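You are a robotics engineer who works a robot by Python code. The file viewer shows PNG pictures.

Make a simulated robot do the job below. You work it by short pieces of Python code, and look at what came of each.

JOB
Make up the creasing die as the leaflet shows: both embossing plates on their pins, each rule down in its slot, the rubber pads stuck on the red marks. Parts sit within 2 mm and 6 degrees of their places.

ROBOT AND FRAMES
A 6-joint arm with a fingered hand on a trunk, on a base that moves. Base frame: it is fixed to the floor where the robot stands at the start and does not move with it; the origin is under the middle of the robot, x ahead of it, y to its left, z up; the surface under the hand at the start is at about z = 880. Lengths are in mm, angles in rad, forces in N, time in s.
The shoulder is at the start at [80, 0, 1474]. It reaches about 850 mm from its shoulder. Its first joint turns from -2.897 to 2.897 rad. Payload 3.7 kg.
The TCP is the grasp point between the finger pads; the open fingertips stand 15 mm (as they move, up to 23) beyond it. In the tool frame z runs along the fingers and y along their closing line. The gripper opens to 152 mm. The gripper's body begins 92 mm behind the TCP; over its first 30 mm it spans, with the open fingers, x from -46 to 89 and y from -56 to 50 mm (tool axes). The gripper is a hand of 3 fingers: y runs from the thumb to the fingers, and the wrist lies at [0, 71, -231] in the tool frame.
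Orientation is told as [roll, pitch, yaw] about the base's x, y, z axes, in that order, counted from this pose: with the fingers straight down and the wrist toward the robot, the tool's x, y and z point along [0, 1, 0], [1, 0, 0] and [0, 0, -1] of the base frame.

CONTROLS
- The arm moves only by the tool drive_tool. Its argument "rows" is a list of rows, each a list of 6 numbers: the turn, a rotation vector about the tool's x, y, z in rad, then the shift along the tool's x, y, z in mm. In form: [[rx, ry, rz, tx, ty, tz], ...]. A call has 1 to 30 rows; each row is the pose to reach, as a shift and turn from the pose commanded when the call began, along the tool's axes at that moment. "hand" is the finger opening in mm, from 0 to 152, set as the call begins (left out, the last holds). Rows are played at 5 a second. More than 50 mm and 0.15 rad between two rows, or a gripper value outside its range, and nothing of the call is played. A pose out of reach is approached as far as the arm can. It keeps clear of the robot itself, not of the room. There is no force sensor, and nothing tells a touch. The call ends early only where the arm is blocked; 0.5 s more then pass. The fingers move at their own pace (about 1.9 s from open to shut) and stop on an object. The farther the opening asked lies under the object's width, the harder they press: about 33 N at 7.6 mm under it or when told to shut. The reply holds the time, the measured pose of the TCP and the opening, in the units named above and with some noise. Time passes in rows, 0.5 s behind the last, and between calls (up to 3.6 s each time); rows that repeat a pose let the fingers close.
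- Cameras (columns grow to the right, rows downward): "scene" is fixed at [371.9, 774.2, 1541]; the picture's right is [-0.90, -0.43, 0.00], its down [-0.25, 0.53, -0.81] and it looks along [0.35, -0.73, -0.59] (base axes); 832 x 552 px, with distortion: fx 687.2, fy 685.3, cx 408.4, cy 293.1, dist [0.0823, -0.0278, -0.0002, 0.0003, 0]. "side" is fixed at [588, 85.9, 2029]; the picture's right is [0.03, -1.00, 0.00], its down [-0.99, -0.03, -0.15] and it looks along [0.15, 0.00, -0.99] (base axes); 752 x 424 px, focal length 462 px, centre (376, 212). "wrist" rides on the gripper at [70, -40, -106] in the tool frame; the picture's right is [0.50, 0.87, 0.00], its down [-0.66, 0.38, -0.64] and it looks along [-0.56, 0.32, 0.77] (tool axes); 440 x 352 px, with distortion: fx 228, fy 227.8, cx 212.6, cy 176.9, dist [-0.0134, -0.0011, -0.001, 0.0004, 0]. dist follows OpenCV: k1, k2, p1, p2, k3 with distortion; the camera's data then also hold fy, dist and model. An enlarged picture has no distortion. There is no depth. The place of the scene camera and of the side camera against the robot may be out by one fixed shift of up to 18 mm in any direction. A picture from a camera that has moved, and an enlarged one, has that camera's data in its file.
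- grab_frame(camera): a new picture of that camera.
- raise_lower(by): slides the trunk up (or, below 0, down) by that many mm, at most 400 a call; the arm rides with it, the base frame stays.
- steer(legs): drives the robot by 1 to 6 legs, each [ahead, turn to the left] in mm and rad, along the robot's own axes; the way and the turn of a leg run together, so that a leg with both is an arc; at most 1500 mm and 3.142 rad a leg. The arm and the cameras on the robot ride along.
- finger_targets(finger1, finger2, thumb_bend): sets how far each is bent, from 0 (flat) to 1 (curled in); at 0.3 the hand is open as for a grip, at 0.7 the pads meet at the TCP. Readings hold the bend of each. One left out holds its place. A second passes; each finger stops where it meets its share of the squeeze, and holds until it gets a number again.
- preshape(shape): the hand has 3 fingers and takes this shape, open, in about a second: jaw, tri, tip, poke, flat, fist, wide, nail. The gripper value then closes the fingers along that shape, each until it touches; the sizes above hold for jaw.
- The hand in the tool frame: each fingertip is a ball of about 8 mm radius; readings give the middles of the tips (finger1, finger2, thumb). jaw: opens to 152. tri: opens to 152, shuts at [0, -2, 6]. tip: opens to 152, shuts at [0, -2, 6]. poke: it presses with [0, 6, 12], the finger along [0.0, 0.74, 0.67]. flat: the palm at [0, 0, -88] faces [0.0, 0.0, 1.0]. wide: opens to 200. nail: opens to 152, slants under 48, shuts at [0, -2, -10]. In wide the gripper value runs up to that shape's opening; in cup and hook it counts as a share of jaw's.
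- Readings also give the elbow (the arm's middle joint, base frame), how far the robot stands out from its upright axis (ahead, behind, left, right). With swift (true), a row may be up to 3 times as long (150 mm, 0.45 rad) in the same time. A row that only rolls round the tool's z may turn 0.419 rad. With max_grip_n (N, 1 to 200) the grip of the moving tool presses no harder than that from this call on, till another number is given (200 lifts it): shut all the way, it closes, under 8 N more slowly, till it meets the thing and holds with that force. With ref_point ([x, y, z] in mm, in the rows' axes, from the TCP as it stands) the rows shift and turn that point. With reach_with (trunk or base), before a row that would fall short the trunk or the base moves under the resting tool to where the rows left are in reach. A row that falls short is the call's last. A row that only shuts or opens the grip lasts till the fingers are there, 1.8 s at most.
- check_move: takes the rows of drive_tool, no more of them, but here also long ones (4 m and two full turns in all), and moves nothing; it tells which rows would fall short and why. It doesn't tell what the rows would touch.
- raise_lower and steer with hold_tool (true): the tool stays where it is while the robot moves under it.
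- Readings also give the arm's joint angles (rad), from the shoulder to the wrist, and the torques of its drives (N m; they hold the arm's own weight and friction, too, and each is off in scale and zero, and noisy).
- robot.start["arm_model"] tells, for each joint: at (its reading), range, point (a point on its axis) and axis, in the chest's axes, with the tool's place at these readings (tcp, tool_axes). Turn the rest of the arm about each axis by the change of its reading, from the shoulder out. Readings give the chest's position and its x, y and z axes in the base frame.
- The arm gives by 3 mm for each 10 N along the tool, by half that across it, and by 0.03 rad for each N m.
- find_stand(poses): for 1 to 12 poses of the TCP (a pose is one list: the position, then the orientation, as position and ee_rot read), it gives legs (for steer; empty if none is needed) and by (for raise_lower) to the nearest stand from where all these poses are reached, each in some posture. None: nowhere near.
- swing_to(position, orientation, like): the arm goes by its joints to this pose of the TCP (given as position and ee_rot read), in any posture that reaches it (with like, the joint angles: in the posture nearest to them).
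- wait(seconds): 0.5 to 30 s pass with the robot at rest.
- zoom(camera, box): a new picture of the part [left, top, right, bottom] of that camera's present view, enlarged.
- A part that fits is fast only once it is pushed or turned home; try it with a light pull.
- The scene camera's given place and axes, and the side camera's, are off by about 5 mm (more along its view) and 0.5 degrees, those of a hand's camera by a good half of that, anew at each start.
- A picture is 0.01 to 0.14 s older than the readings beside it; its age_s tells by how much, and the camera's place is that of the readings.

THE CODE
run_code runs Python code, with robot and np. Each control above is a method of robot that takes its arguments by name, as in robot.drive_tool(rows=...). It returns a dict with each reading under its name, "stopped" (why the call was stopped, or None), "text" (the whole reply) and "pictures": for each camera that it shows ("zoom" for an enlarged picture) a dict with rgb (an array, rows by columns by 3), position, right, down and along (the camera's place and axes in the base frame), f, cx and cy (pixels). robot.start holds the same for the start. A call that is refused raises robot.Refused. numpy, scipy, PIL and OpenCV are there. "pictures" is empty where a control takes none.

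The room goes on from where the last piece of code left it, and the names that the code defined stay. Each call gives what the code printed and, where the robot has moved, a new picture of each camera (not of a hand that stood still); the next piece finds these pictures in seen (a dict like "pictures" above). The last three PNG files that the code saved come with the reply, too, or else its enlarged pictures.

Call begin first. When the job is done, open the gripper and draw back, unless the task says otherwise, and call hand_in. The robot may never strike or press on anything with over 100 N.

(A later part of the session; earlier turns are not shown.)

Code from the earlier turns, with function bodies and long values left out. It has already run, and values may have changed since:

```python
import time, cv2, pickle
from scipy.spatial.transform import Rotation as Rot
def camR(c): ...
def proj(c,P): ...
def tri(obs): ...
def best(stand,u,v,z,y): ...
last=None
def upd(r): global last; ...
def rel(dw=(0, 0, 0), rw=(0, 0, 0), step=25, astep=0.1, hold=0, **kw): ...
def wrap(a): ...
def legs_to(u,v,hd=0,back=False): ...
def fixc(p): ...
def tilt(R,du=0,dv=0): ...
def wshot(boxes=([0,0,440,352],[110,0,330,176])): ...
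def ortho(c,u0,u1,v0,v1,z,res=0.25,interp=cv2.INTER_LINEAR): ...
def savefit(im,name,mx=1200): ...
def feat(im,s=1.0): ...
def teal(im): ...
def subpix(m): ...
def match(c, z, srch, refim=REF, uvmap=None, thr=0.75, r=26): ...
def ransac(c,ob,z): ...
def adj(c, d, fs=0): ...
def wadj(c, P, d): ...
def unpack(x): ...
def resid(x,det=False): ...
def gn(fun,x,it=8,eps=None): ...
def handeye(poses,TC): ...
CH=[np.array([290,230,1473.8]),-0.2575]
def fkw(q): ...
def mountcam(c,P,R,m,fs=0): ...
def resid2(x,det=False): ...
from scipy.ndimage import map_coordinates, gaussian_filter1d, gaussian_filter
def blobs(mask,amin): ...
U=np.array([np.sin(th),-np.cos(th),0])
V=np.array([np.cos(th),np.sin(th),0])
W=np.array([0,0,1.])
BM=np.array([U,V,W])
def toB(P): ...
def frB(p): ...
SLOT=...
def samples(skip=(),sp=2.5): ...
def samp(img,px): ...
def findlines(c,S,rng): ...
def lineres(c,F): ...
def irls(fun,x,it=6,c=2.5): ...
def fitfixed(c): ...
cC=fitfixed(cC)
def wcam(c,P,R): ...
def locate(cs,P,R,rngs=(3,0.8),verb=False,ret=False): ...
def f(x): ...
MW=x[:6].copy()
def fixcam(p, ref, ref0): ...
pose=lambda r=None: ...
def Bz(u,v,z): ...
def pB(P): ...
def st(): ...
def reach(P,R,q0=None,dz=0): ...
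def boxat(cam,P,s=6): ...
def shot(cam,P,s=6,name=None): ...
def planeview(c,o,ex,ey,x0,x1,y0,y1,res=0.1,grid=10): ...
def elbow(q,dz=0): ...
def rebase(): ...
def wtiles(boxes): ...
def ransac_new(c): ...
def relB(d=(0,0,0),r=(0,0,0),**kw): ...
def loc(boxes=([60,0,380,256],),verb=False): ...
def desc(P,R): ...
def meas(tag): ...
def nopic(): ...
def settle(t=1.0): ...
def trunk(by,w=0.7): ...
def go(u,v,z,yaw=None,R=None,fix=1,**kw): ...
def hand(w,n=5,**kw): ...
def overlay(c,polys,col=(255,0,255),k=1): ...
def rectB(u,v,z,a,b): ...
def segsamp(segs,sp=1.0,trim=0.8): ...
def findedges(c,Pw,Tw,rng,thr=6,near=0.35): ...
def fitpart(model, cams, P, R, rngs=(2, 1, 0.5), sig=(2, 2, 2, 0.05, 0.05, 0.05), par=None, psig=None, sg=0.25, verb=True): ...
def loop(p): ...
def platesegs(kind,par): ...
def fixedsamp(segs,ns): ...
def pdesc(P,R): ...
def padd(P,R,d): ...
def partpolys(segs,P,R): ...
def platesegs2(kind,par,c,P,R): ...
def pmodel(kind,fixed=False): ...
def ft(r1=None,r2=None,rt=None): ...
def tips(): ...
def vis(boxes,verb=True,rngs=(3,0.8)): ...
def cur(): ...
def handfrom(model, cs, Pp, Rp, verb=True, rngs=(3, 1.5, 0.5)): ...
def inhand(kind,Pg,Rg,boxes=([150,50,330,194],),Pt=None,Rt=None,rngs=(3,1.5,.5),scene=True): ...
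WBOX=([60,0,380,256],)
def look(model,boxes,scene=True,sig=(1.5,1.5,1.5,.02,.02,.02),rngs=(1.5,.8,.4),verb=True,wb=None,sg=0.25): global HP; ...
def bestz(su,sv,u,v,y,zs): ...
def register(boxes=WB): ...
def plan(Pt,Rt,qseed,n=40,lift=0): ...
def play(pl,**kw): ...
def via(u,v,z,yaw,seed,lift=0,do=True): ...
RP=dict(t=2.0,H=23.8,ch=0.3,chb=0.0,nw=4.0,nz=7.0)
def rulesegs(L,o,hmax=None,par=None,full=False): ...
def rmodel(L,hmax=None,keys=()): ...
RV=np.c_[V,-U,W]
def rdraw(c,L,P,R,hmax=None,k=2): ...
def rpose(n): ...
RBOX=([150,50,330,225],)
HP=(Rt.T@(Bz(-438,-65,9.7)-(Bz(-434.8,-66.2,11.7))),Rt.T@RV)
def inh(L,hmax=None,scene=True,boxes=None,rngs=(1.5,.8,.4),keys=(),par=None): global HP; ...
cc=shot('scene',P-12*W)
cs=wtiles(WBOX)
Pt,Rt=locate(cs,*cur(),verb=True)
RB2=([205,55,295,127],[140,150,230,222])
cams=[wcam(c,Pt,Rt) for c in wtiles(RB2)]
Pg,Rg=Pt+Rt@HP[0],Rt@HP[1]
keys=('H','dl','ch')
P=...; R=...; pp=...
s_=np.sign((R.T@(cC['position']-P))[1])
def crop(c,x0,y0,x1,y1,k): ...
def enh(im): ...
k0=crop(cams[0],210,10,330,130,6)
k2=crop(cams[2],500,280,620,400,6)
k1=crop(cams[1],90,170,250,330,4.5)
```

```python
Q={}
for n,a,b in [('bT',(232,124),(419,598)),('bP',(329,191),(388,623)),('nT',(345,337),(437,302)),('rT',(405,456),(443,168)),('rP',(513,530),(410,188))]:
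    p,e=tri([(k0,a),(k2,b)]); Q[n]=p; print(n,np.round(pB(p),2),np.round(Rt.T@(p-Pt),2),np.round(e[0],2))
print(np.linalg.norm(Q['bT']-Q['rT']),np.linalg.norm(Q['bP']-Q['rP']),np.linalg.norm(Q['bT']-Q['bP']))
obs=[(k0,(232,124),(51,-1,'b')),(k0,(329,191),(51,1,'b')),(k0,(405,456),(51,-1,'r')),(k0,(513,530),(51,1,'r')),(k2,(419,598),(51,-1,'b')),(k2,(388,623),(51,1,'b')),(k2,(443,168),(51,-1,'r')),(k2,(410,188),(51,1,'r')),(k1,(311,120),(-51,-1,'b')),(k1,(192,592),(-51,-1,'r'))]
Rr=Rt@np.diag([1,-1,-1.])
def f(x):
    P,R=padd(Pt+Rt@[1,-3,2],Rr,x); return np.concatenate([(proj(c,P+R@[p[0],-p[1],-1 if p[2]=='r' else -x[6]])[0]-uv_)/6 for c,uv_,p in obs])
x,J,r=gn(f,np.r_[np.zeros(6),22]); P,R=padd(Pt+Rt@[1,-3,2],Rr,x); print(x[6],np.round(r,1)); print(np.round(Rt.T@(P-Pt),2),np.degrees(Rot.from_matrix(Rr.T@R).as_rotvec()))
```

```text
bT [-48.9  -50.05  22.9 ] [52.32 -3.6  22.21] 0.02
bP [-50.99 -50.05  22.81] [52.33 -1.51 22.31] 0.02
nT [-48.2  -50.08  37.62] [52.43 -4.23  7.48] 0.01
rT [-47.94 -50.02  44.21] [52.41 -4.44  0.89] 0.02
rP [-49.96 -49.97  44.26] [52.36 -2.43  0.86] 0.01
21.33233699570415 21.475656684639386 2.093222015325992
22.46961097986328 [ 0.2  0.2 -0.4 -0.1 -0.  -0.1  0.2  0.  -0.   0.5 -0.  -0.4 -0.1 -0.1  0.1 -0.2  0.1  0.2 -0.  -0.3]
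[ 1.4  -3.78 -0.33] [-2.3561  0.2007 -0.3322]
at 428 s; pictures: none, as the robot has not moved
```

```python
RH=22.4
EOFF={}
def rsamples(L,o,wrist,hmax=None,H=None):
    H=H or RH; s=np.sign(o[1]); h=L/2; out=[]
    def add(a,b,n,outv,mode,typ):
        a=np.array(a,float);b=np.array(b,float);d=(b-a)/np.linalg.norm(b-a)
        for t in np.linspace(0,1,n): out.append((*(a+(b-a)*t),*d,*outv,mode,typ))
    w=np.array([o[1],o[2]+1]); w/=np.linalg.norm(w); n=np.array([-s*w[1],s*w[0]])
    add((-h+1.5,n[0],-1+n[1]),(h-1.5,n[0],-1+n[1]),int(L/1.5),(0,n[0],n[1]),1,0)
    if wrist: add((-h+1.5,s,-1),(h-1.5,s,-1),int(L/1.5),(0,0,-1),1,1)
    m=0 if wrist else 1; Hb=H if hmax is None else hmax
    if hmax is None:
        for e in (-1,1): add((e*(h-1),s,-H),(e*5,s,-H),int(L/2.5),(0,0,-1),m,2)
    for e in (-1,1):
        seen_=e*o[0]>h
        add((e*h,-s if seen_ else s,-2),(e*h,-s if seen_ else s,-Hb+1.5),14,(e,0,0),m,3 if seen_ else 4)
        if wrist and seen_ and hmax is None: add((e*h,-.5,-H),(e*h,.5,-H),4,(0,0,-1),0,5)
    if hmax is None:
        for e in (-1,1):
            y=-s if e*o[0]<-4 else s
            add((e*4,y,-H+6),(e*4,y,-H+1),5,(-e,0,0),m,6)
    return np.array(out)
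def redges(c,Pw,Tw,Ow,mode,rng):
    im=c['rgb'].astype(np.float32)
    p=proj(c,Pw); t=proj(c,Pw+0.2*Tw)-p; t/=np.linalg.norm(t,axis=1)[:,None]; n=np.c_[-t[:,1],t[:,0]]
    n*=np.sign(((proj(c,Pw+0.2*Ow)-p)*n).sum(1))[:,None]
    ppm=c['f']/((Pw-c['position'])@camR(c)[2]); R_=max(1.5,rng*np.median(ppm)); ts=np.arange(-R_-3,R_+3.01,.25)
    px=p[:,None,None,:]+ts[None,:,None,None]*n[:,None,None,:]+np.array([-2,-1,0,1,2])[None,None,:,None]*t[:,None,None,:]
    pr=np.stack([samp(im[...,k],px).mean(2) for k in range(3)],-1); out=[]
    for i in range(len(p)):
        a=pr[i]
        if np.isnan(a).any(): continue
        if mode[i]==1: g=gaussian_filter1d((a[:,0]-a[:,2])/(a[:,0]+a[:,2]+20),2.4,order=1)*400; thr=2.5
        else: g=np.minimum(np.linalg.norm(gaussian_filter1d(a,2.4,axis=0,order=1),axis=1)*4,1e9); thr=3
        gw=np.minimum(g,thr*4)*(1-0.5*(ts/R_)**2)+0.01*g; j=12+np.argmax(gw[12:-12])
        while 0<j<len(g)-1 and (g[j+1]>g[j] or g[j-1]>g[j]): j+=1 if g[j+1]>g[j] else -1
        if j<10 or j>len(g)-11 or g[j]<thr: continue
        w=a[max(0,j-14):j+15]
        if ((w[:,1]>w[:,0]*1.15+4)).any() or w[:j-max(0,j-14)].sum(1).min()<90: continue
        d=ts[j]+.25*.5*(g[j-1]-g[j+1])/(g[j-1]-2*g[j]+g[j+1]-1e-9)
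        out.append((i,*(p[i]+d*n[i]),*n[i],ppm[i],g[j]))
    return np.array(out).reshape(-1,7)
def fitrule(L,cams,P,R,rngs=(1.2,.6,.3),sig=(1.5,1.5,1.5,.04,.04,.02),hmax=None,verb=True,detail=False):
    x=np.zeros(6); sig=np.array(sig,float)
    isw=[np.linalg.norm(c['position']-P)<400 for c in cams]
    for rng in rngs:
        Pn,Rn=padd(P,R,x); Ss=[rsamples(L,Rn.T@(c['position']-Pn),w,hmax) for c,w in zip(cams,isw)]
        Es=[redges(c,Pn+S[:,:3]@Rn.T,S[:,3:6]@Rn.T,S[:,6:9]@Rn.T,S[:,9],rng) for c,S in zip(cams,Ss)]
        SE=[S[E[:,0].astype(int)] for S,E in zip(Ss,Es)]
        def res(x):
            Pn,Rn=padd(P,R,x)
            return [((E[:,1:3]-proj(c,Pn+S[:,:3]@Rn.T))*E[:,3:5]).sum(1)/E[:,5]-np.array([EOFF.get((w,int(k)),0) for k in S[:,10]]) if len(E) else np.zeros(0) for c,S,E,w in zip(cams,SE,Es,isw)]
        def f(x): return np.concatenate([r/(0.03+0.12/E[:,5]) for r,E in zip(res(x),Es)]+[x[:3]@BM.T/sig[:3],x[3:]@BM.T/sig[3:]])
        x,r,J=irls(f,x,6,c=1.2)
    sd=np.sqrt(np.diag(np.linalg.inv(J.T@J))); rs=res(x)
    good=[int((np.abs(q)<0.12).sum()) for q in rs]
    if verb: print(' rulefit n',[len(E) for E in Es],'good',good,'med %.2f'%np.median(np.abs(r)),'sd',np.round(sd[:3],2),np.round(np.degrees(sd[3:]),2))
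    if detail:
        for c,S,q in zip(cams,SE,rs): print('   ',{int(k):(int((S[:,10]==k).sum()),round(float(np.median(q[S[:,10]==k])),2)) for k in np.unique(S[:,10])})
    return (*padd(P,R,x),sum(good),Es)
def rdraw(c,L,P,R,hmax=None,k=1.0):
    S=rsamples(L,R.T@(c['position']-P),np.linalg.norm(c['position']-P)<400,hmax); im=cv2.resize(c['rgb'],None,fx=k,fy=k,interpolation=cv2.INTER_CUBIC)
    for p in (proj(c,P+S[:,:3]@R.T)+.5)*k-.5:
        if np.abs(p).max()<5000: cv2.circle(im,(int(p[0]*16),int(p[1]*16)),14,(255,0,255),-1,cv2.LINE_AA,4)
    return im
Pm,Rm=P,R
def rt(P,R): return np.round(Rt.T@(P-Pt),2),np.round(np.degrees(Rot.from_matrix((Rt@np.diag([1,-1,-1.])).T@R).as_rotvec()),2),np.round(Rt.T@(P-RH*R[:,2]-Pt),2)
print(rt(Pm,Rm))
P,R,g_,Es=fitrule(102,cams,Pm,Rm,rngs=(.4,.3),detail=True); print(rt(P,R))
P1,R1,g_,Es=fitrule(102,cams[:2],Pm,Rm,rngs=(.4,.3),detail=True); print(rt(P1,R1))
P1,R1,g_,Es=fitrule(102,cams,Pt+Rt@[1,-3,1],Rr,rngs=(2,1.2,.6,.3)); print(rt(P1,R1))
savefit(np.hstack([rdraw(cams[0],102,P,R,k=1.36),rdraw(cams[1],102,P,R,k=1.36)]),'a.png'); savefit(rdraw(cams[2],102,P,R),'b.png')
```

```text
(array([ 1.4 , -3.78, -0.33]), array([-2.36,  0.2 , -0.33]), array([ 1.32, -2.86, 22.05]))
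 rulefit n [89, 64, 78] good [88, 59, 61] med 0.69 sd [0.01 0.01 0.01] [0.03 0.02 0.01]
    {0: (18, 0.02), 1: (19, 0.05), 2: (34, -0.0), 3: (14, -0.01), 5: (4, 0.11)}
    {0: (20, -0.05), 1: (24, -0.04), 2: (6, 0.0), 4: (14, 0.01)}
    {0: (21, -0.08), 2: (50, -0.02), 3: (1, 0.37), 4: (6, -0.03)}
(array([ 1.34, -3.79, -0.35]), array([-2.16,  0.26, -0.4 ]), array([ 1.23, -2.94, 22.03]))
 rulefit n [90, 66] good [89, 59] med 0.50 sd [0.02 0.03 0.11] [0.05 0.07 0.02]
    {0: (18, 0.02), 1: (19, 0.03), 2: (35, -0.0), 3: (14, -0.01), 5: (4, 0.04)}
    {0: (21, -0.07), 1: (25, -0.05), 2: (6, 0.05), 4: (14, 0.0)}
(array([ 1.36, -3.95, -0.84]), array([-2.29, -0.06, -0.3 ]), array([ 1.38, -3.05, 21.54]))
 rulefit n [83, 64, 80] good [80, 47, 55] med 0.90 sd [0.01 0.01 0.01] [0.03 0.02 0.01]
(array([ 0.52, -3.77, -0.34]), array([-2.18,  0.26, -0.38]), array([ 0.42, -2.92, 22.04]))
at 428 s; pictures: a.png, b.png
```

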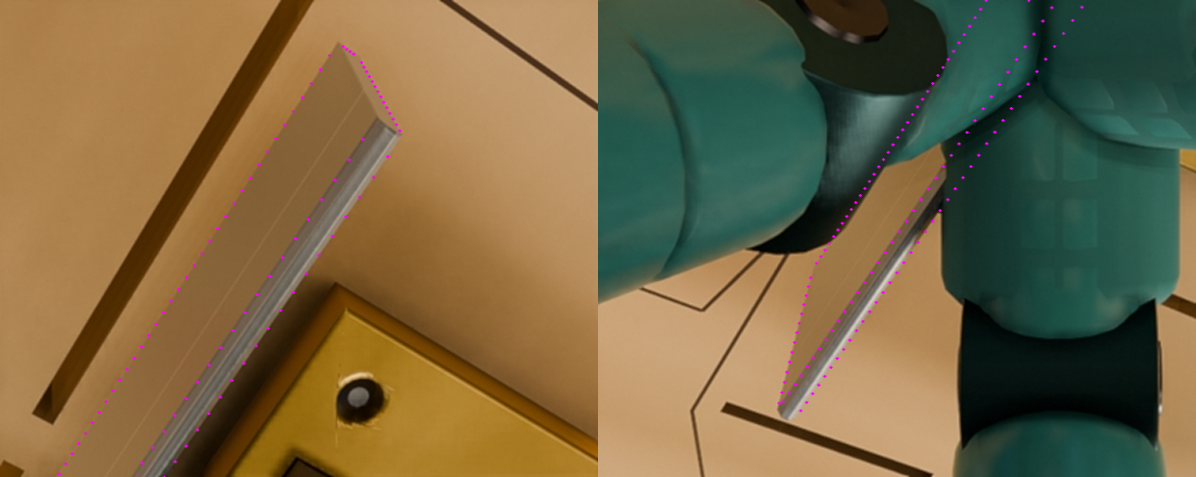

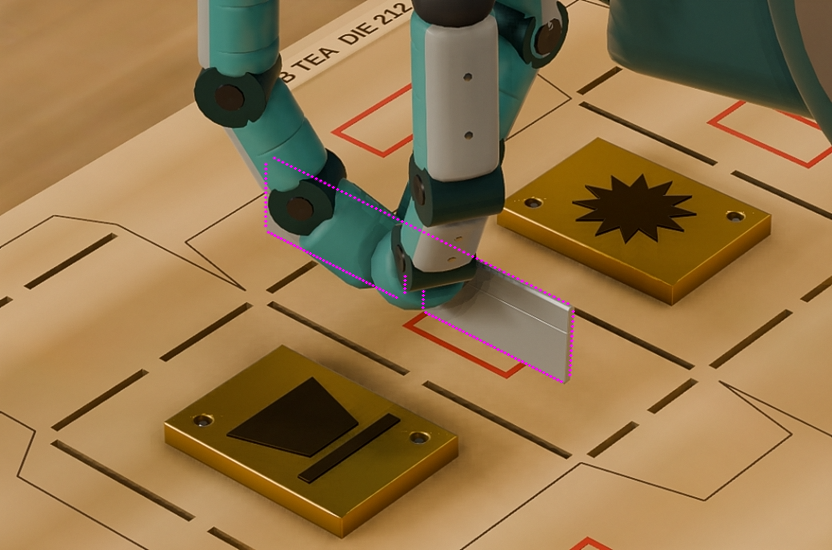

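```python
_rs=rsamples
def rsamples(L,o,wrist,hmax=None,H=None):
    S=_rs(L,o,wrist,hmax,H); s=np.sign(o[1]); ex=[]
    for e in (-1,1):
        if wrist and e*o[0]>L/2:
            for z in np.linspace(-2.5,-(RH if hmax is None else hmax)+1.5,14): ex.append((e*L/2,s,z,0,0,-1,e,0,0,0,7))
    return np.vstack([S,ex]) if ex else S
P,R,g_,Es=fitrule(102,cams,Pm,Rm,rngs=(.4,.3),detail=True); print(rt(P,R)); HP=(Rt.T@(P-Pt),Rt.T@R)
Pp=Pt
for leg in ([2.3,0],[-2.0,0],[2.6,0],[-3.0,0],[0,0.0046],[0,-0.004],[0,0.0052],[0,-0.006]):
    upd(robot.steer(legs=[leg])); settle(); Pn,Rn,cs=loc(); print(leg,np.round((Pn-Pp)@BM.T,2),desc(Pn,Rn)); Pp=Pn
nopic()
```

```text
rulefit n [103, 64, 78] good [103, 59, 61] med 0.82 sd [0.01 0.01 0.01] [0.02 0.02 0.01]
    {0: (18, 0.02), 1: (19, 0.05), 2: (34, -0.0), 3: (14, -0.07), 5: (4, 0.04), 7: (14, 0.04)}
    {0: (20, -0.05), 1: (24, -0.04), 2: (6, -0.0), 4: (14, 0.03)}
    {0: (21, -0.08), 2: (50, -0.03), 3: (1, 0.32), 4: (6, 0.02)}
(array([ 1.4 , -3.79, -0.35]), array([-2.16,  0.27, -0.41]), array([ 1.29, -2.94, 22.03]))
[2.3, 0] [-0.32  1.31 -0.06] uvz [-52.57   3.71  44.78] yaw 89.96 tilt [-0.33 -0.29]
[-2.0, 0] [ 0.12 -1.67 -0.21] uvz [-52.45   2.04  44.57] yaw 89.96 tilt [-0.33 -0.32]
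[2.6, 0] [-0.09  1.66  0.19] uvz [-52.55   3.69  44.75] yaw 89.96 tilt [-0.33 -0.29]
[-3.0, 0] [ 0.13 -2.16 -0.2 ] uvz [-52.42   1.53  44.55] yaw 89.96 tilt [-0.33 -0.32]
[0, 0.0046] [-1.81  0.32  0.11] uvz [-54.24   1.86  44.66] yaw 90.16 tilt [-0.32 -0.31]
[0, -0.004] [ 1.91 -0.48 -0.01] uvz [-52.33   1.37  44.64] yaw 89.95 tilt [-0.33 -0.31]
[0, 0.0052] [-2.78  0.75  0.  ] uvz [-55.11   2.12  44.65] yaw 90.26 tilt [-0.33 -0.3 ]
[0, -0.006] [ 2.78 -0.75 -0.  ] uvz [-52.33   1.37  44.64] yaw 89.95 tilt [-0.33 -0.31]
at 441 s; pictures: scene, wrist, side, n.png
```

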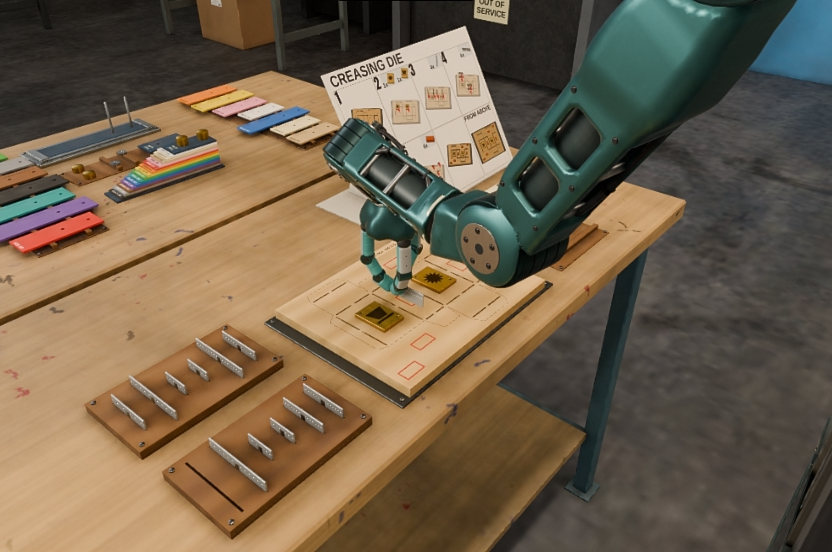

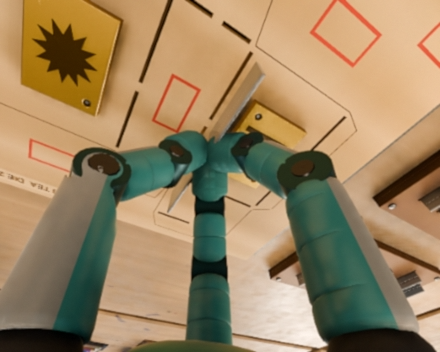

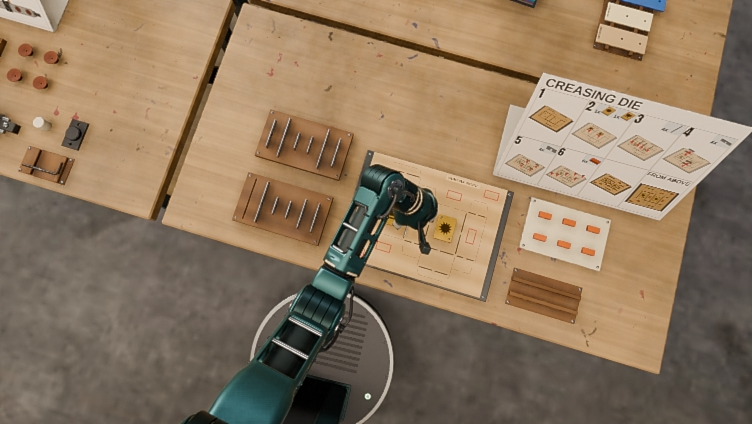

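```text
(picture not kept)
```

```python
def rtiles(L):
    # two sharp wrist tiles round the rule's ends
    c=dict(robot.start['pictures']['wrist']); c=mountcam(c,np.zeros(3),np.eye(3),MW); out=[]
    for e,wd in ((1,90),(-1,90)):
        x,y=proj(c,HP[0]+HP[1]@np.array([e*np.sign(HP[1][0,0])*(L/2-10),0,-9]))[0]; out.append([x-wd/2,y-wd*.4,x+wd/2,y+wd*.4])
    return out
ST={}
def rmeas(L,part=True,scene=True,verb=True,multi=False,rngs=(.8,.4,.3),hmax=None):
    global HP,Pt,Rt
    cs=wtiles(WBOX); Pt,Rt=locate(cs,*cur(),rngs=(2.5,0.7),verb=False); P,R=Pt+Rt@HP[0],Rt@HP[1]
    if part:
        cams=[wcam(c,Pt,Rt) for c in wtiles(rtiles(L))]
        if scene: cams.append(shot('scene',P-12*W))
        if multi:
            o=[fitrule(L,cams,P+dx*R[:,0]+dz*W,R,rngs=(2,1.2,.6,.3),verb=False,hmax=hmax) for dx in (-1.6,-.8,0,.8,1.6) for dz in (0,)]; print(' multi',[a[2] for a in o]); P,R=max(o,key=lambda a:a[2])[:2]; rngs=(.4,.3)
        P,R,g_,Es=fitrule(L,cams,P,R,rngs=rngs,verb=verb,hmax=hmax); HP=(Rt.T@(P-Pt),Rt.T@R); ST['cams']=cams
        if verb: print(' in tool',*rt(P,R))
    ST['P'],ST['R']=P,R; return P,R
def slotframe(n,R):
    u,v,ax,L=SLOT[n]; d=U if ax=='u' else V; d=d*np.sign(d@Rt[:,0]); return Bz(u,v,0),d,np.cross(W,d),L
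def rerr(n,P,R,verb=True):
    o,d,l,L=slotframe(n,R); sg=np.sign(R[:,0]@d)
    a=P+R@[sg*L/2,0,-RH]-o; b=P+R@[-sg*L/2,0,-RH]-o
    E=dict(lat_a=a@l,lat_b=b@l,along=(a+b)@d/2,z_a=a[2],z_b=b[2],lean=np.degrees(R[:,2]@l))
    if verb: print(' ',n,{k:round(float(v),2) for k,v in E.items()},'hand z %.2f'%pB(Pt)[2])
    return E
def rtarget(n,z,pitch):
    o,d,l,L=slotframe(n,None); Rw=np.c_[d,l,W]
    if (Rt@HP[1])[:,0]@d<0: Rw=np.c_[-d,-l,W]
    Rw=Rot.from_rotvec(np.radians(pitch)*l).as_matrix()@Rw
    Pw=o+W*(z+L/2*np.sin(np.radians(pitch)))+RH*Rw[:,2]; Rh=Rw@HP[1].T; return Pw-Rh@HP[0],Rh
def armto(Ph,Rh,**kw):
    rel(Ph-Pt,Rot.from_matrix(Rh@Rt.T).as_rotvec(),**kw); settle(1.0)
def basevec(P):
    h=CH[1]; a=np.array([np.cos(h),np.sin(h),0])*.5; r=P-CH[0]; t=np.cross(W,r)*np.radians(.1); return a,t
def basestep(ka,kt):
    if kt: upd(robot.steer(legs=[[0,float(np.radians(.1)*kt)]])); CH[1]+=np.radians(.1)*kt
    if ka: upd(robot.steer(legs=[[float(.5*ka+.05*np.sign(ka)),0]])); CH[0]+=basevec(CH[0])[0]*ka
    settle(0.8)
def align(n,z=1.5,pitch=1.0,tol=(.13,.28),it=12,wb=0.25):
    L=SLOT[n][3]
    for i in range(it):
        P,R=rmeas(L,part=False); E=rerr(n,P,R); o,d,l,_=slotframe(n,R)
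        lat=E['lat_a']*(1-wb)+E['lat_b']*wb; dy=abs(E['lat_a']-E['lat_b'])
        okrot=dy<max(.45,L*np.radians(.3)) and abs(E['lean'])<.8 and abs(E['z_b']-E['z_a']-L*np.radians(pitch))<L*np.radians(.6) and 0.4<min(E['z_a'],E['z_b'])<z+1.3
        if okrot and abs(lat)<tol[0] and abs(E['along'])<tol[1]: return True
        a,t=basevec(P+d*L*(.5-wb)); best_=None
        for kt in range(-2,3):
            for ka in (0,-2,2,-3,3,-4,4,-1,1):
                m=a*ka+t*kt; c_=max(abs(lat+m@l)/tol[0],abs(E['along']+m@d)/tol[1])+.08*(abs(kt)+.5*abs(ka))+(.2 if abs(ka)==1 else 0)
                if best_ is None or c_<best_[0]: best_=(c_,ka,kt)
        if okrot and best_[0]<1.1 and best_[1:]!=(0,0): print('   base',best_[1:]); basestep(*best_[1:])
        else:
            Ph,Rh=rtarget(n,z,pitch)
            if okrot:
                Rh=Rt; Ph=Pt-lat*l-E['along']*d+W*(z-min(E['z_a'],E['z_b'])); k_=np.random.randn(2)*.5; Ph=Ph+k_[0]*U+k_[1]*V
            print('   arm'); armto(Ph,Rh,step=6)
    return False
P,R=rmeas(102); rerr('L2',P,R)
armto(*rtarget('L2',6,1.0),step=8); P,R=rmeas(102); rerr('L2',P,R)
print(align('L2')); P,R=rmeas(102); rerr('L2',P,R)
def rshow(L):
    cams=ST['cams']; P,R=ST['P'],ST['R']; savefit(np.hstack([rdraw(cams[0],L,P,R,k=1.3)[:450],rdraw(cams[1],L,P,R,k=1.3)[:450]]),'a.png')
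    if len(cams)>2: savefit(rdraw(cams[2],L,P,R),'b.png')
rshow(102)
```

```text
rulefit n [100, 65, 79] good [100, 59, 64] med 0.81 sd [0.01 0.01 0.01] [0.03 0.02 0.01]
 in tool [ 1.41 -3.8  -0.37] [-2.17  0.25 -0.41] [ 1.31 -2.96 22.01]
  L2 {'lat_a': 0.08, 'lat_b': 0.91, 'along': 0.06, 'z_a': 22.68, 'z_b': 22.55, 'lean': 2.5} hand z 44.64
 rulefit n [101, 63, 83] good [101, 57, 64] med 0.64 sd [0.01 0.01 0.02] [0.03 0.03 0.01]
 in tool [ 1.48 -3.81 -0.27] [-2.18  0.34 -0.38] [ 1.35 -2.96 22.12]
  L2 {'lat_a': 0.52, 'lat_b': 0.43, 'along': -0.49, 'z_a': 7.19, 'z_b': 9.01, 'lean': -0.02} hand z 30.10
  L2 {'lat_a': 0.52, 'lat_b': 0.43, 'along': -0.49, 'z_a': 7.19, 'z_b': 9.02, 'lean': -0.02} hand z 30.10
   arm
  L2 {'lat_a': -0.6, 'lat_b': -0.69, 'along': 0.24, 'z_a': 1.24, 'z_b': 3.06, 'lean': -0.03} hand z 24.15
   arm
  L2 {'lat_a': -0.6, 'lat_b': -0.69, 'along': 0.21, 'z_a': 1.24, 'z_b': 3.07, 'lean': -0.03} hand z 24.16
   arm
  L2 {'lat_a': 0.31, 'lat_b': 0.22, 'along': -0.44, 'z_a': 0.69, 'z_b': 2.52, 'lean': -0.02} hand z 23.60
   arm
  L2 {'lat_a': -1.1, 'lat_b': -1.19, 'along': 0.55, 'z_a': 1.42, 'z_b': 3.24, 'lean': -0.05} hand z 24.33
   arm
  L2 {'lat_a': 1.26, 'lat_b': 1.16, 'along': 1.06, 'z_a': 1.35, 'z_b': 3.18, 'lean': -0.02} hand z 24.26
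   arm
  L2 {'lat_a': 0.03, 'lat_b': -0.05, 'along': -0.53, 'z_a': 2.16, 'z_b': 4.01, 'lean': -0.02} hand z 25.09
   base (-1, 0)
  L2 {'lat_a': 0.02, 'lat_b': -0.08, 'along': -0.52, 'z_a': 2.14, 'z_b': 3.97, 'lean': -0.02} hand z 25.06
   base (-1, 0)
  L2 {'lat_a': 0.02, 'lat_b': -0.07, 'along': -0.51, 'z_a': 2.14, 'z_b': 3.97, 'lean': -0.02} hand z 25.05
   base (-1, 0)
  L2 {'lat_a': 0.02, 'lat_b': -0.07, 'along': -0.52, 'z_a': 2.14, 'z_b': 3.98, 'lean': -0.02} hand z 25.06
   base (-1, 0)
  L2 {'lat_a': 0.01, 'lat_b': -0.08, 'along': -0.53, 'z_a': 2.14, 'z_b': 3.98, 'lean': -0.02} hand z 25.06
   base (-1, 0)
  L2 {'lat_a': 0.03, 'lat_b': -0.06, 'along': -0.52, 'z_a': 2.14, 'z_b': 3.98, 'lean': -0.02} hand z 25.06
   base (-1, 0)
False
 rulefit n [100, 63, 79] good [94, 58, 64] med 0.75 sd [0.01 0.01 0.02] [0.03 0.03 0.01]
 in tool [ 1.48 -3.81 -0.22] [-2.24  0.4  -0.4 ] [ 1.32 -2.94 22.16]
  L2 {'lat_a': -0.02, 'lat_b': -0.09, 'along': -0.55, 'z_a': 2.04, 'z_b': 3.98, 'lean': 0.04} hand z 25.06
at 459 s; pictures: scene, wrist, side, a.png, b.png
```

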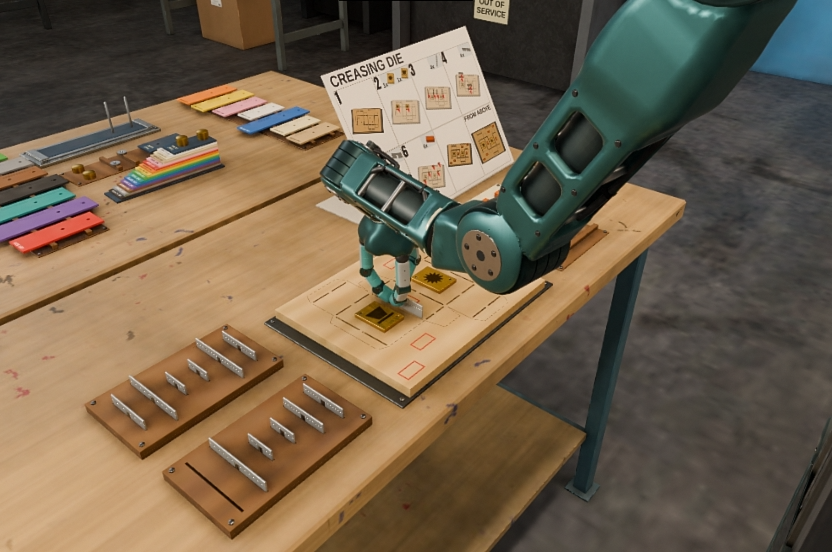

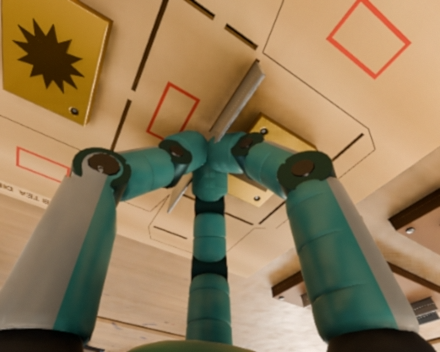

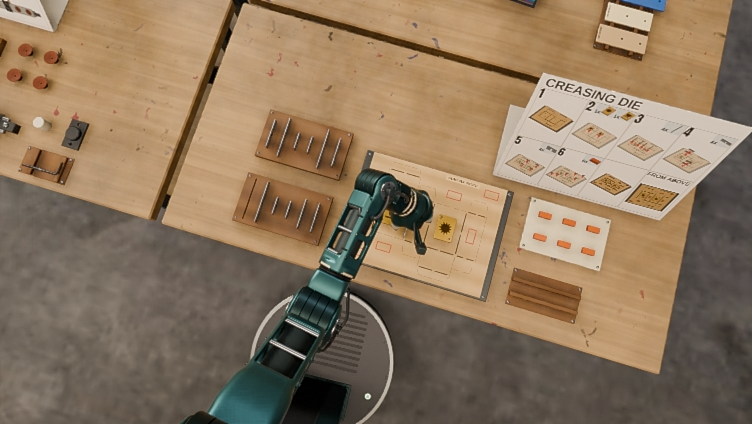

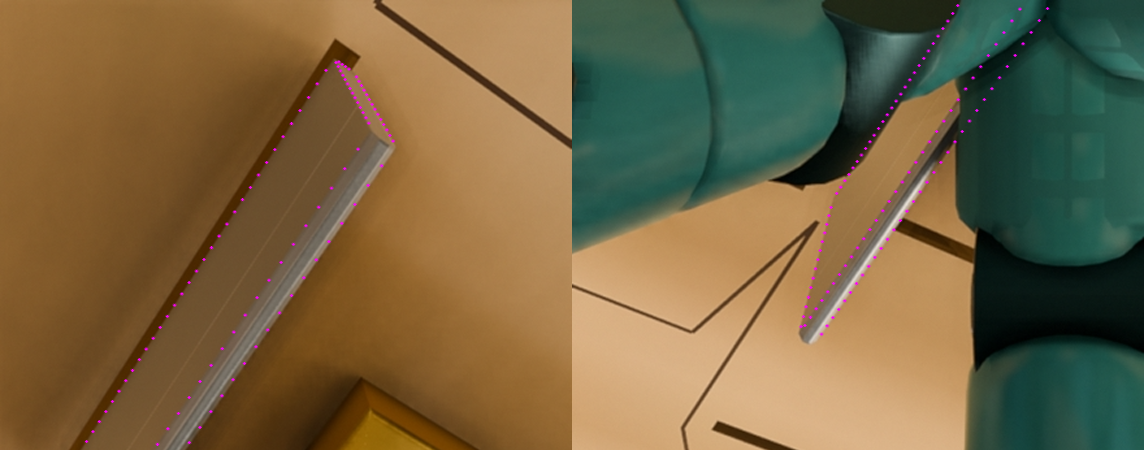

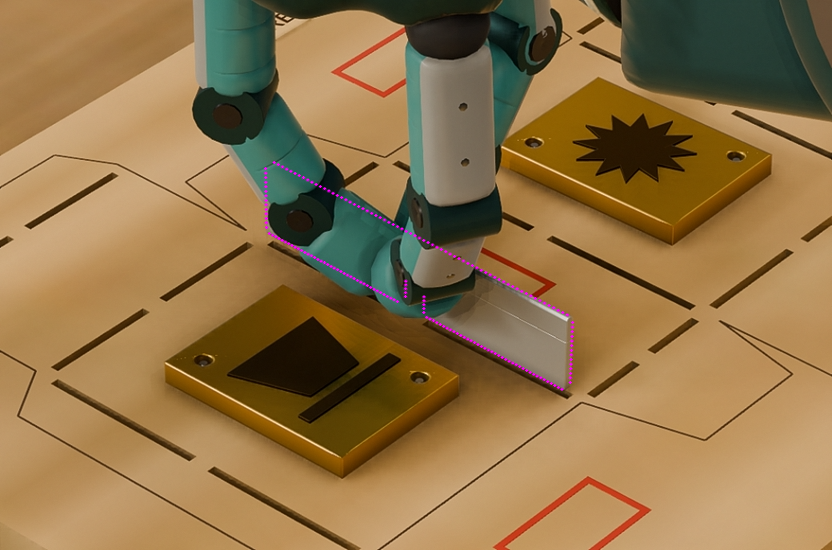

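```python
def sync(): CH[0][:2]+=(Pt-fkw(last['joint angles'])[0])[:2]
sync()
def basestep(ka,kt):
    if kt: upd(robot.steer(legs=[[0,float(np.radians(.1)*kt)]])); CH[1]+=np.radians(.1)*kt
    for k in ([ka] if abs(ka)>1 else [-2*ka,3*ka] if ka else []):
        upd(robot.steer(legs=[[float(.5*k+.05*np.sign(k)),0]])); CH[0]+=basevec(CH[0])[0]*k
    settle(0.8)
_rm=rmeas
def rmeas(L,**kw):
    o=_rm(L,**kw); sync(); return o
ok=align('L2',it=8); print(ok)
if ok:
    E=rerr('L2',ST['P'],ST['R'],False); trunk(-(E['z_a']+2.0)); P,R=rmeas(102); rerr('L2',P,R); rshow(102); print(last['joint torques'])
```

```text
L2 {'lat_a': -0.02, 'lat_b': -0.09, 'along': -0.55, 'z_a': 2.05, 'z_b': 3.98, 'lean': 0.04} hand z 25.06
   base (-1, 0)
  L2 {'lat_a': -0.02, 'lat_b': -0.08, 'along': -0.45, 'z_a': 2.11, 'z_b': 4.05, 'lean': 0.04} hand z 25.13
   base (-1, 0)
  L2 {'lat_a': -0.03, 'lat_b': -0.11, 'along': -0.62, 'z_a': 2.03, 'z_b': 3.96, 'lean': 0.04} hand z 25.04
   base (-1, 0)
  L2 {'lat_a': -0.02, 'lat_b': -0.09, 'along': -0.52, 'z_a': 2.11, 'z_b': 4.05, 'lean': 0.04} hand z 25.13
   base (-1, 0)
  L2 {'lat_a': -0.04, 'lat_b': -0.11, 'along': -0.67, 'z_a': 2.04, 'z_b': 3.98, 'lean': 0.04} hand z 25.05
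   base (-1, 0)
  L2 {'lat_a': -0.03, 'lat_b': -0.1, 'along': -0.61, 'z_a': 2.1, 'z_b': 4.05, 'lean': 0.04} hand z 25.12
   base (-1, 0)
  L2 {'lat_a': -0.05, 'lat_b': -0.12, 'along': -0.78, 'z_a': 2.03, 'z_b': 3.97, 'lean': 0.04} hand z 25.04
   base (-2, 0)
  L2 {'lat_a': 0.03, 'lat_b': -0.04, 'along': 0.41, 'z_a': 2.13, 'z_b': 4.09, 'lean': 0.04} hand z 25.16
   base (1, 0)
False
at 476 s; pictures: scene, wrist, side, 819_zoom.png, 823_zoom.png, 826_zoom.png
```

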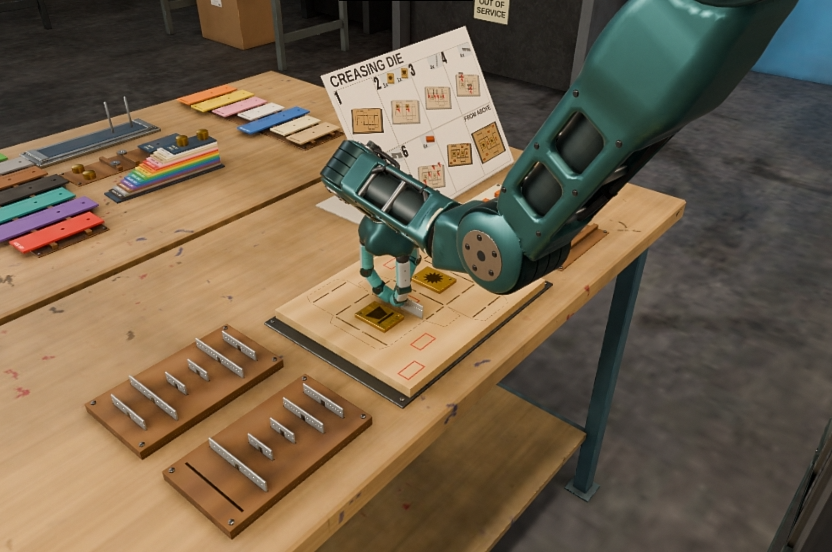

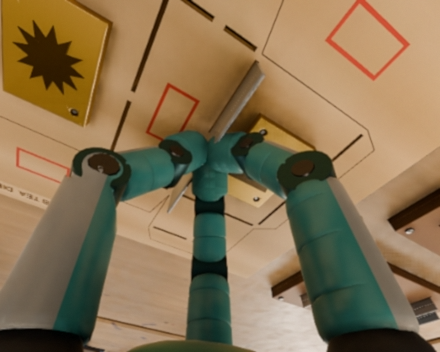

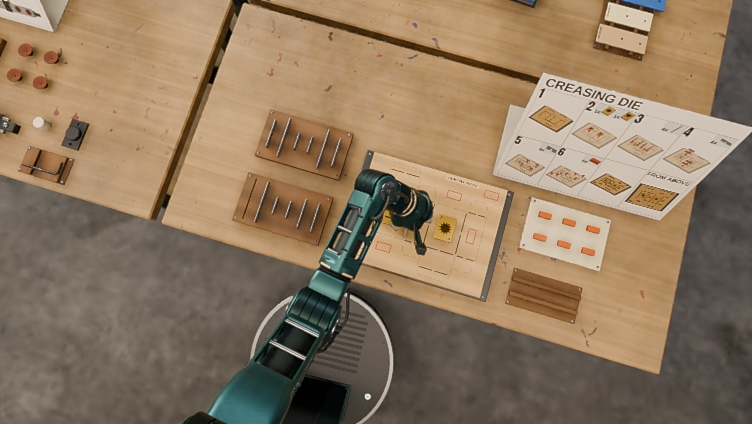

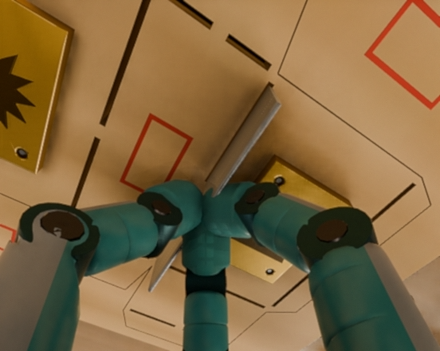

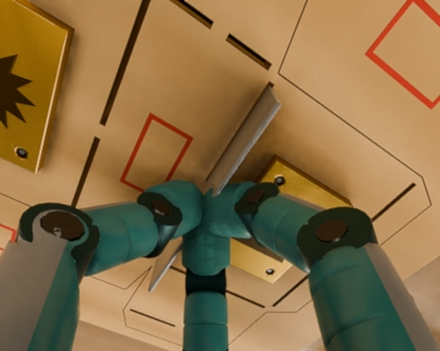

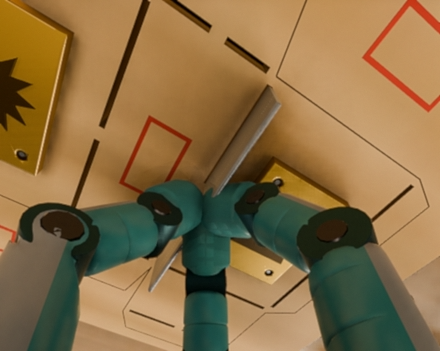

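```python
AH={0:[],2.1:[1.05],-2.1:[-1.05],3.3:[2.3],-3.3:[-2.3],1.2:[-1.05,2.3],-1.2:[1.05,-2.3]}
def basestep(ka,kt):
    if kt: upd(robot.steer(legs=[[0,float(np.radians(.1)*kt)]])); CH[1]+=np.radians(.1)*kt
    for a in AH[ka]: upd(robot.steer(legs=[[a,0]])); settle(0.5)
    CH[0]+=basevec(CH[0])[0]*ka; settle(0.6)
def align(n,z=1.5,pitch=1.0,tol=(.13,.28),it=12,wb=0.25):
    L=SLOT[n][3]; nb=0
    for i in range(it):
        P,R=rmeas(L,part=False); E=rerr(n,P,R); o,d,l,_=slotframe(n,R)
        lat=E['lat_a']*(1-wb)+E['lat_b']*wb; dy=abs(E['lat_a']-E['lat_b'])
        okrot=dy<max(.45,L*np.radians(.3)) and abs(E['lean'])<.8 and abs(E['z_b']-E['z_a']-L*np.radians(pitch))<L*np.radians(.6) and 0.4<min(E['z_a'],E['z_b'])<z+1.5
        if okrot and abs(lat)<tol[0] and abs(E['along'])<tol[1]: return True
        if i==it-1: break
        a,t=basevec(P+d*L*(.5-wb)); best_=None
        for kt in range(-2,3):
            for ka in AH:
                m=a*ka+t*kt; c_=max(abs(lat+m@l)/tol[0],abs(E['along']+m@d)/tol[1])+.08*(abs(kt)+len(AH[ka]))
                if best_ is None or c_<best_[0]: best_=(c_,ka,kt)
        if okrot and best_[0]<1.15 and best_[1:]!=(0,0) and nb<3: print('   base',best_[1:]); basestep(*best_[1:]); nb+=1
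        else:
            nb=0; Ph,Rh=rtarget(n,z,pitch)
            if okrot:
                Rh=Rt; Ph=Pt-lat*l-E['along']*d+W*(z-min(E['z_a'],E['z_b'])); k_=np.random.randn(2)*.5; Ph=Ph+k_[0]*U+k_[1]*V
            print('   arm'); armto(Ph,Rh,step=6)
    return False
ok=align('L2',it=8); print(ok)
if ok:
    E=rerr('L2',ST['P'],ST['R'],False); trunk(-(E['z_a']+2.0)); P,R=rmeas(102); rerr('L2',P,R); print(last['joint torques'])
rshow(102)
```

```text
L2 {'lat_a': 0.02, 'lat_b': -0.05, 'along': 0.16, 'z_a': 2.01, 'z_b': 3.94, 'lean': 0.04} hand z 25.02
True
 rulefit n [100, 60, 78] good [86, 57, 52] med 0.78 sd [0.01 0.01 0.02] [0.03 0.03 0.01]
 in tool [ 1.35 -3.81 -0.43] [-1.76 -0.5  -0.31] [ 1.54 -3.12 21.96]
  L2 {'lat_a': 0.23, 'lat_b': 0.04, 'along': 0.49, 'z_a': -0.65, 'z_b': -0.32, 'lean': -0.45} hand z 21.35
[-1.03, 8.9, -1.18, 5.0, -0.73, 0.34, -0.27]
at 477 s; pictures: scene, wrist, side, a.png, b.png
```

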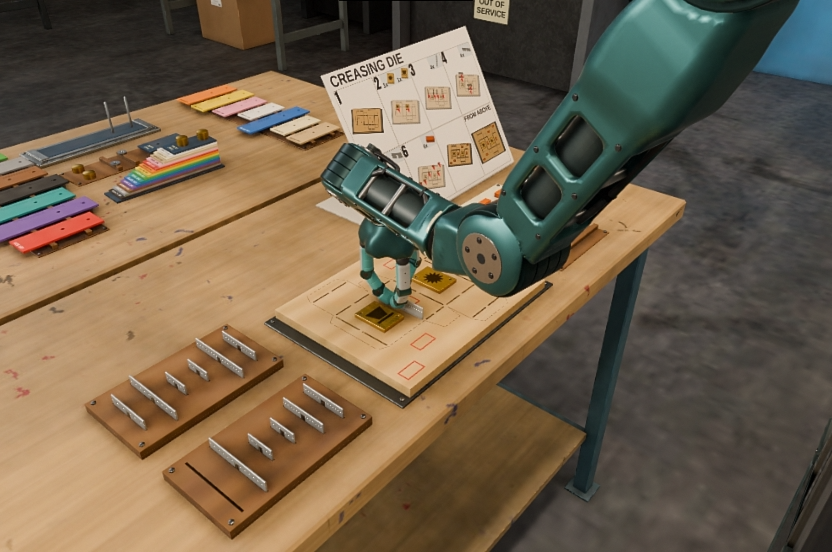

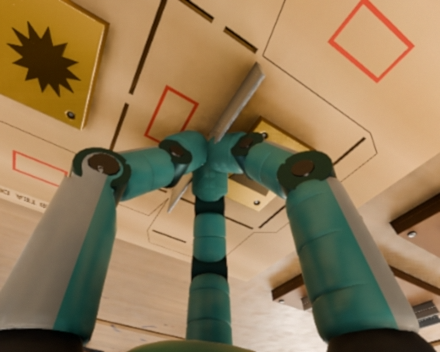

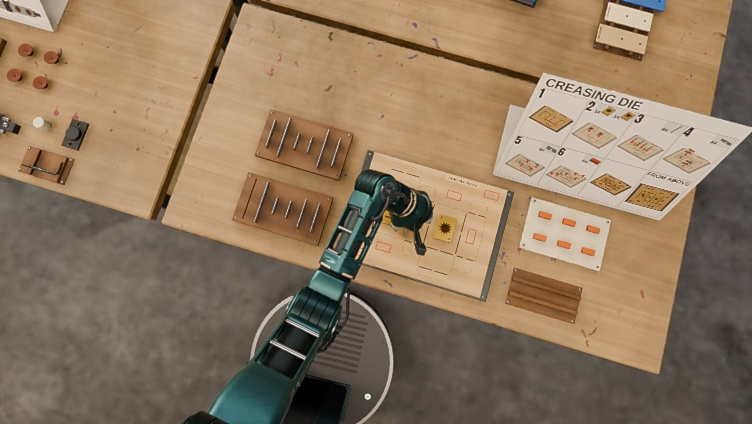

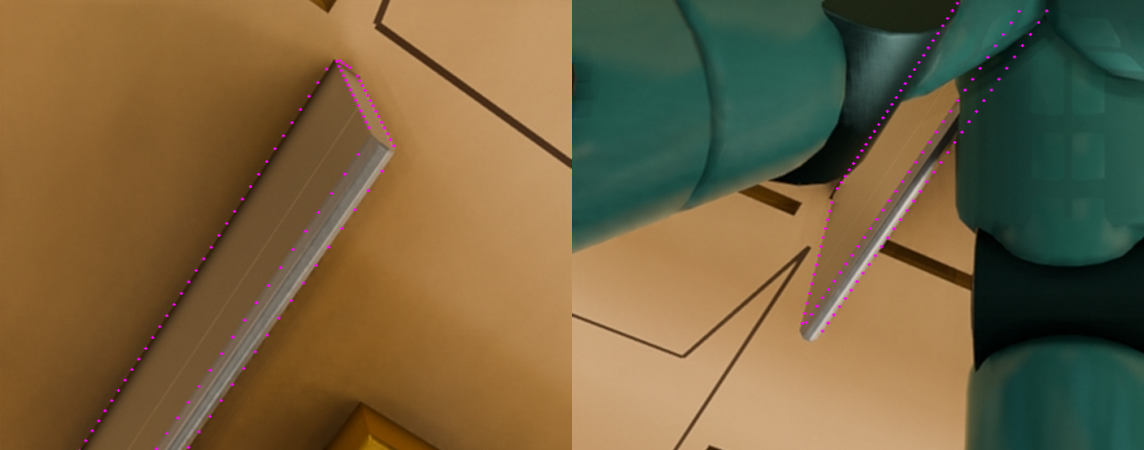

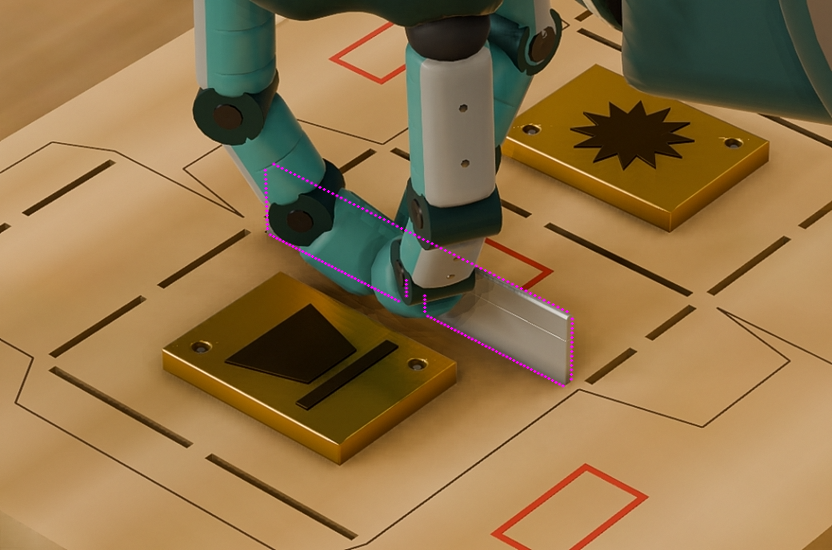

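```python
basestep(2.1,0); P,R=rmeas(102); rerr('L2',P,R)
trunk(-2); P,R=rmeas(102); rerr('L2',P,R); print(last['joint torques']); rshow(102)
c=ST['cams'][0]; savefit(enh(crop(c,210,10,330,130,6)['rgb']),'c.png')
```

```text
rulefit n [85, 64, 59] good [70, 58, 48] med 0.58 sd [0.01 0.01 0.02] [0.03 0.03 0.01]
 in tool [ 1.44 -3.92 -0.78] [-1.96 -0.5  -0.31] [ 1.63 -3.16 21.61]
  L2 {'lat_a': 0.25, 'lat_b': 0.05, 'along': -0.23, 'z_a': -0.64, 'z_b': -0.3, 'lean': -0.24} hand z 21.02
 rulefit n [96, 71, 36] good [94, 53, 19] med 1.04 sd [0.01 0.01 0.03] [0.03 0.04 0.01]
 in tool [ 1.4  -3.92 -0.66] [-3.26  0.29 -0.51] [ 1.29 -2.65 21.71]
  L2 {'lat_a': -0.41, 'lat_b': -0.27, 'along': -0.54, 'z_a': -3.44, 'z_b': -1.7, 'lean': 1.06} hand z 19.03
[-0.58, 9.05, -0.5, 4.6, -0.78, 0.43, -0.31]
at 480 s; pictures: scene, wrist, side, a.png, b.png, c.png
```

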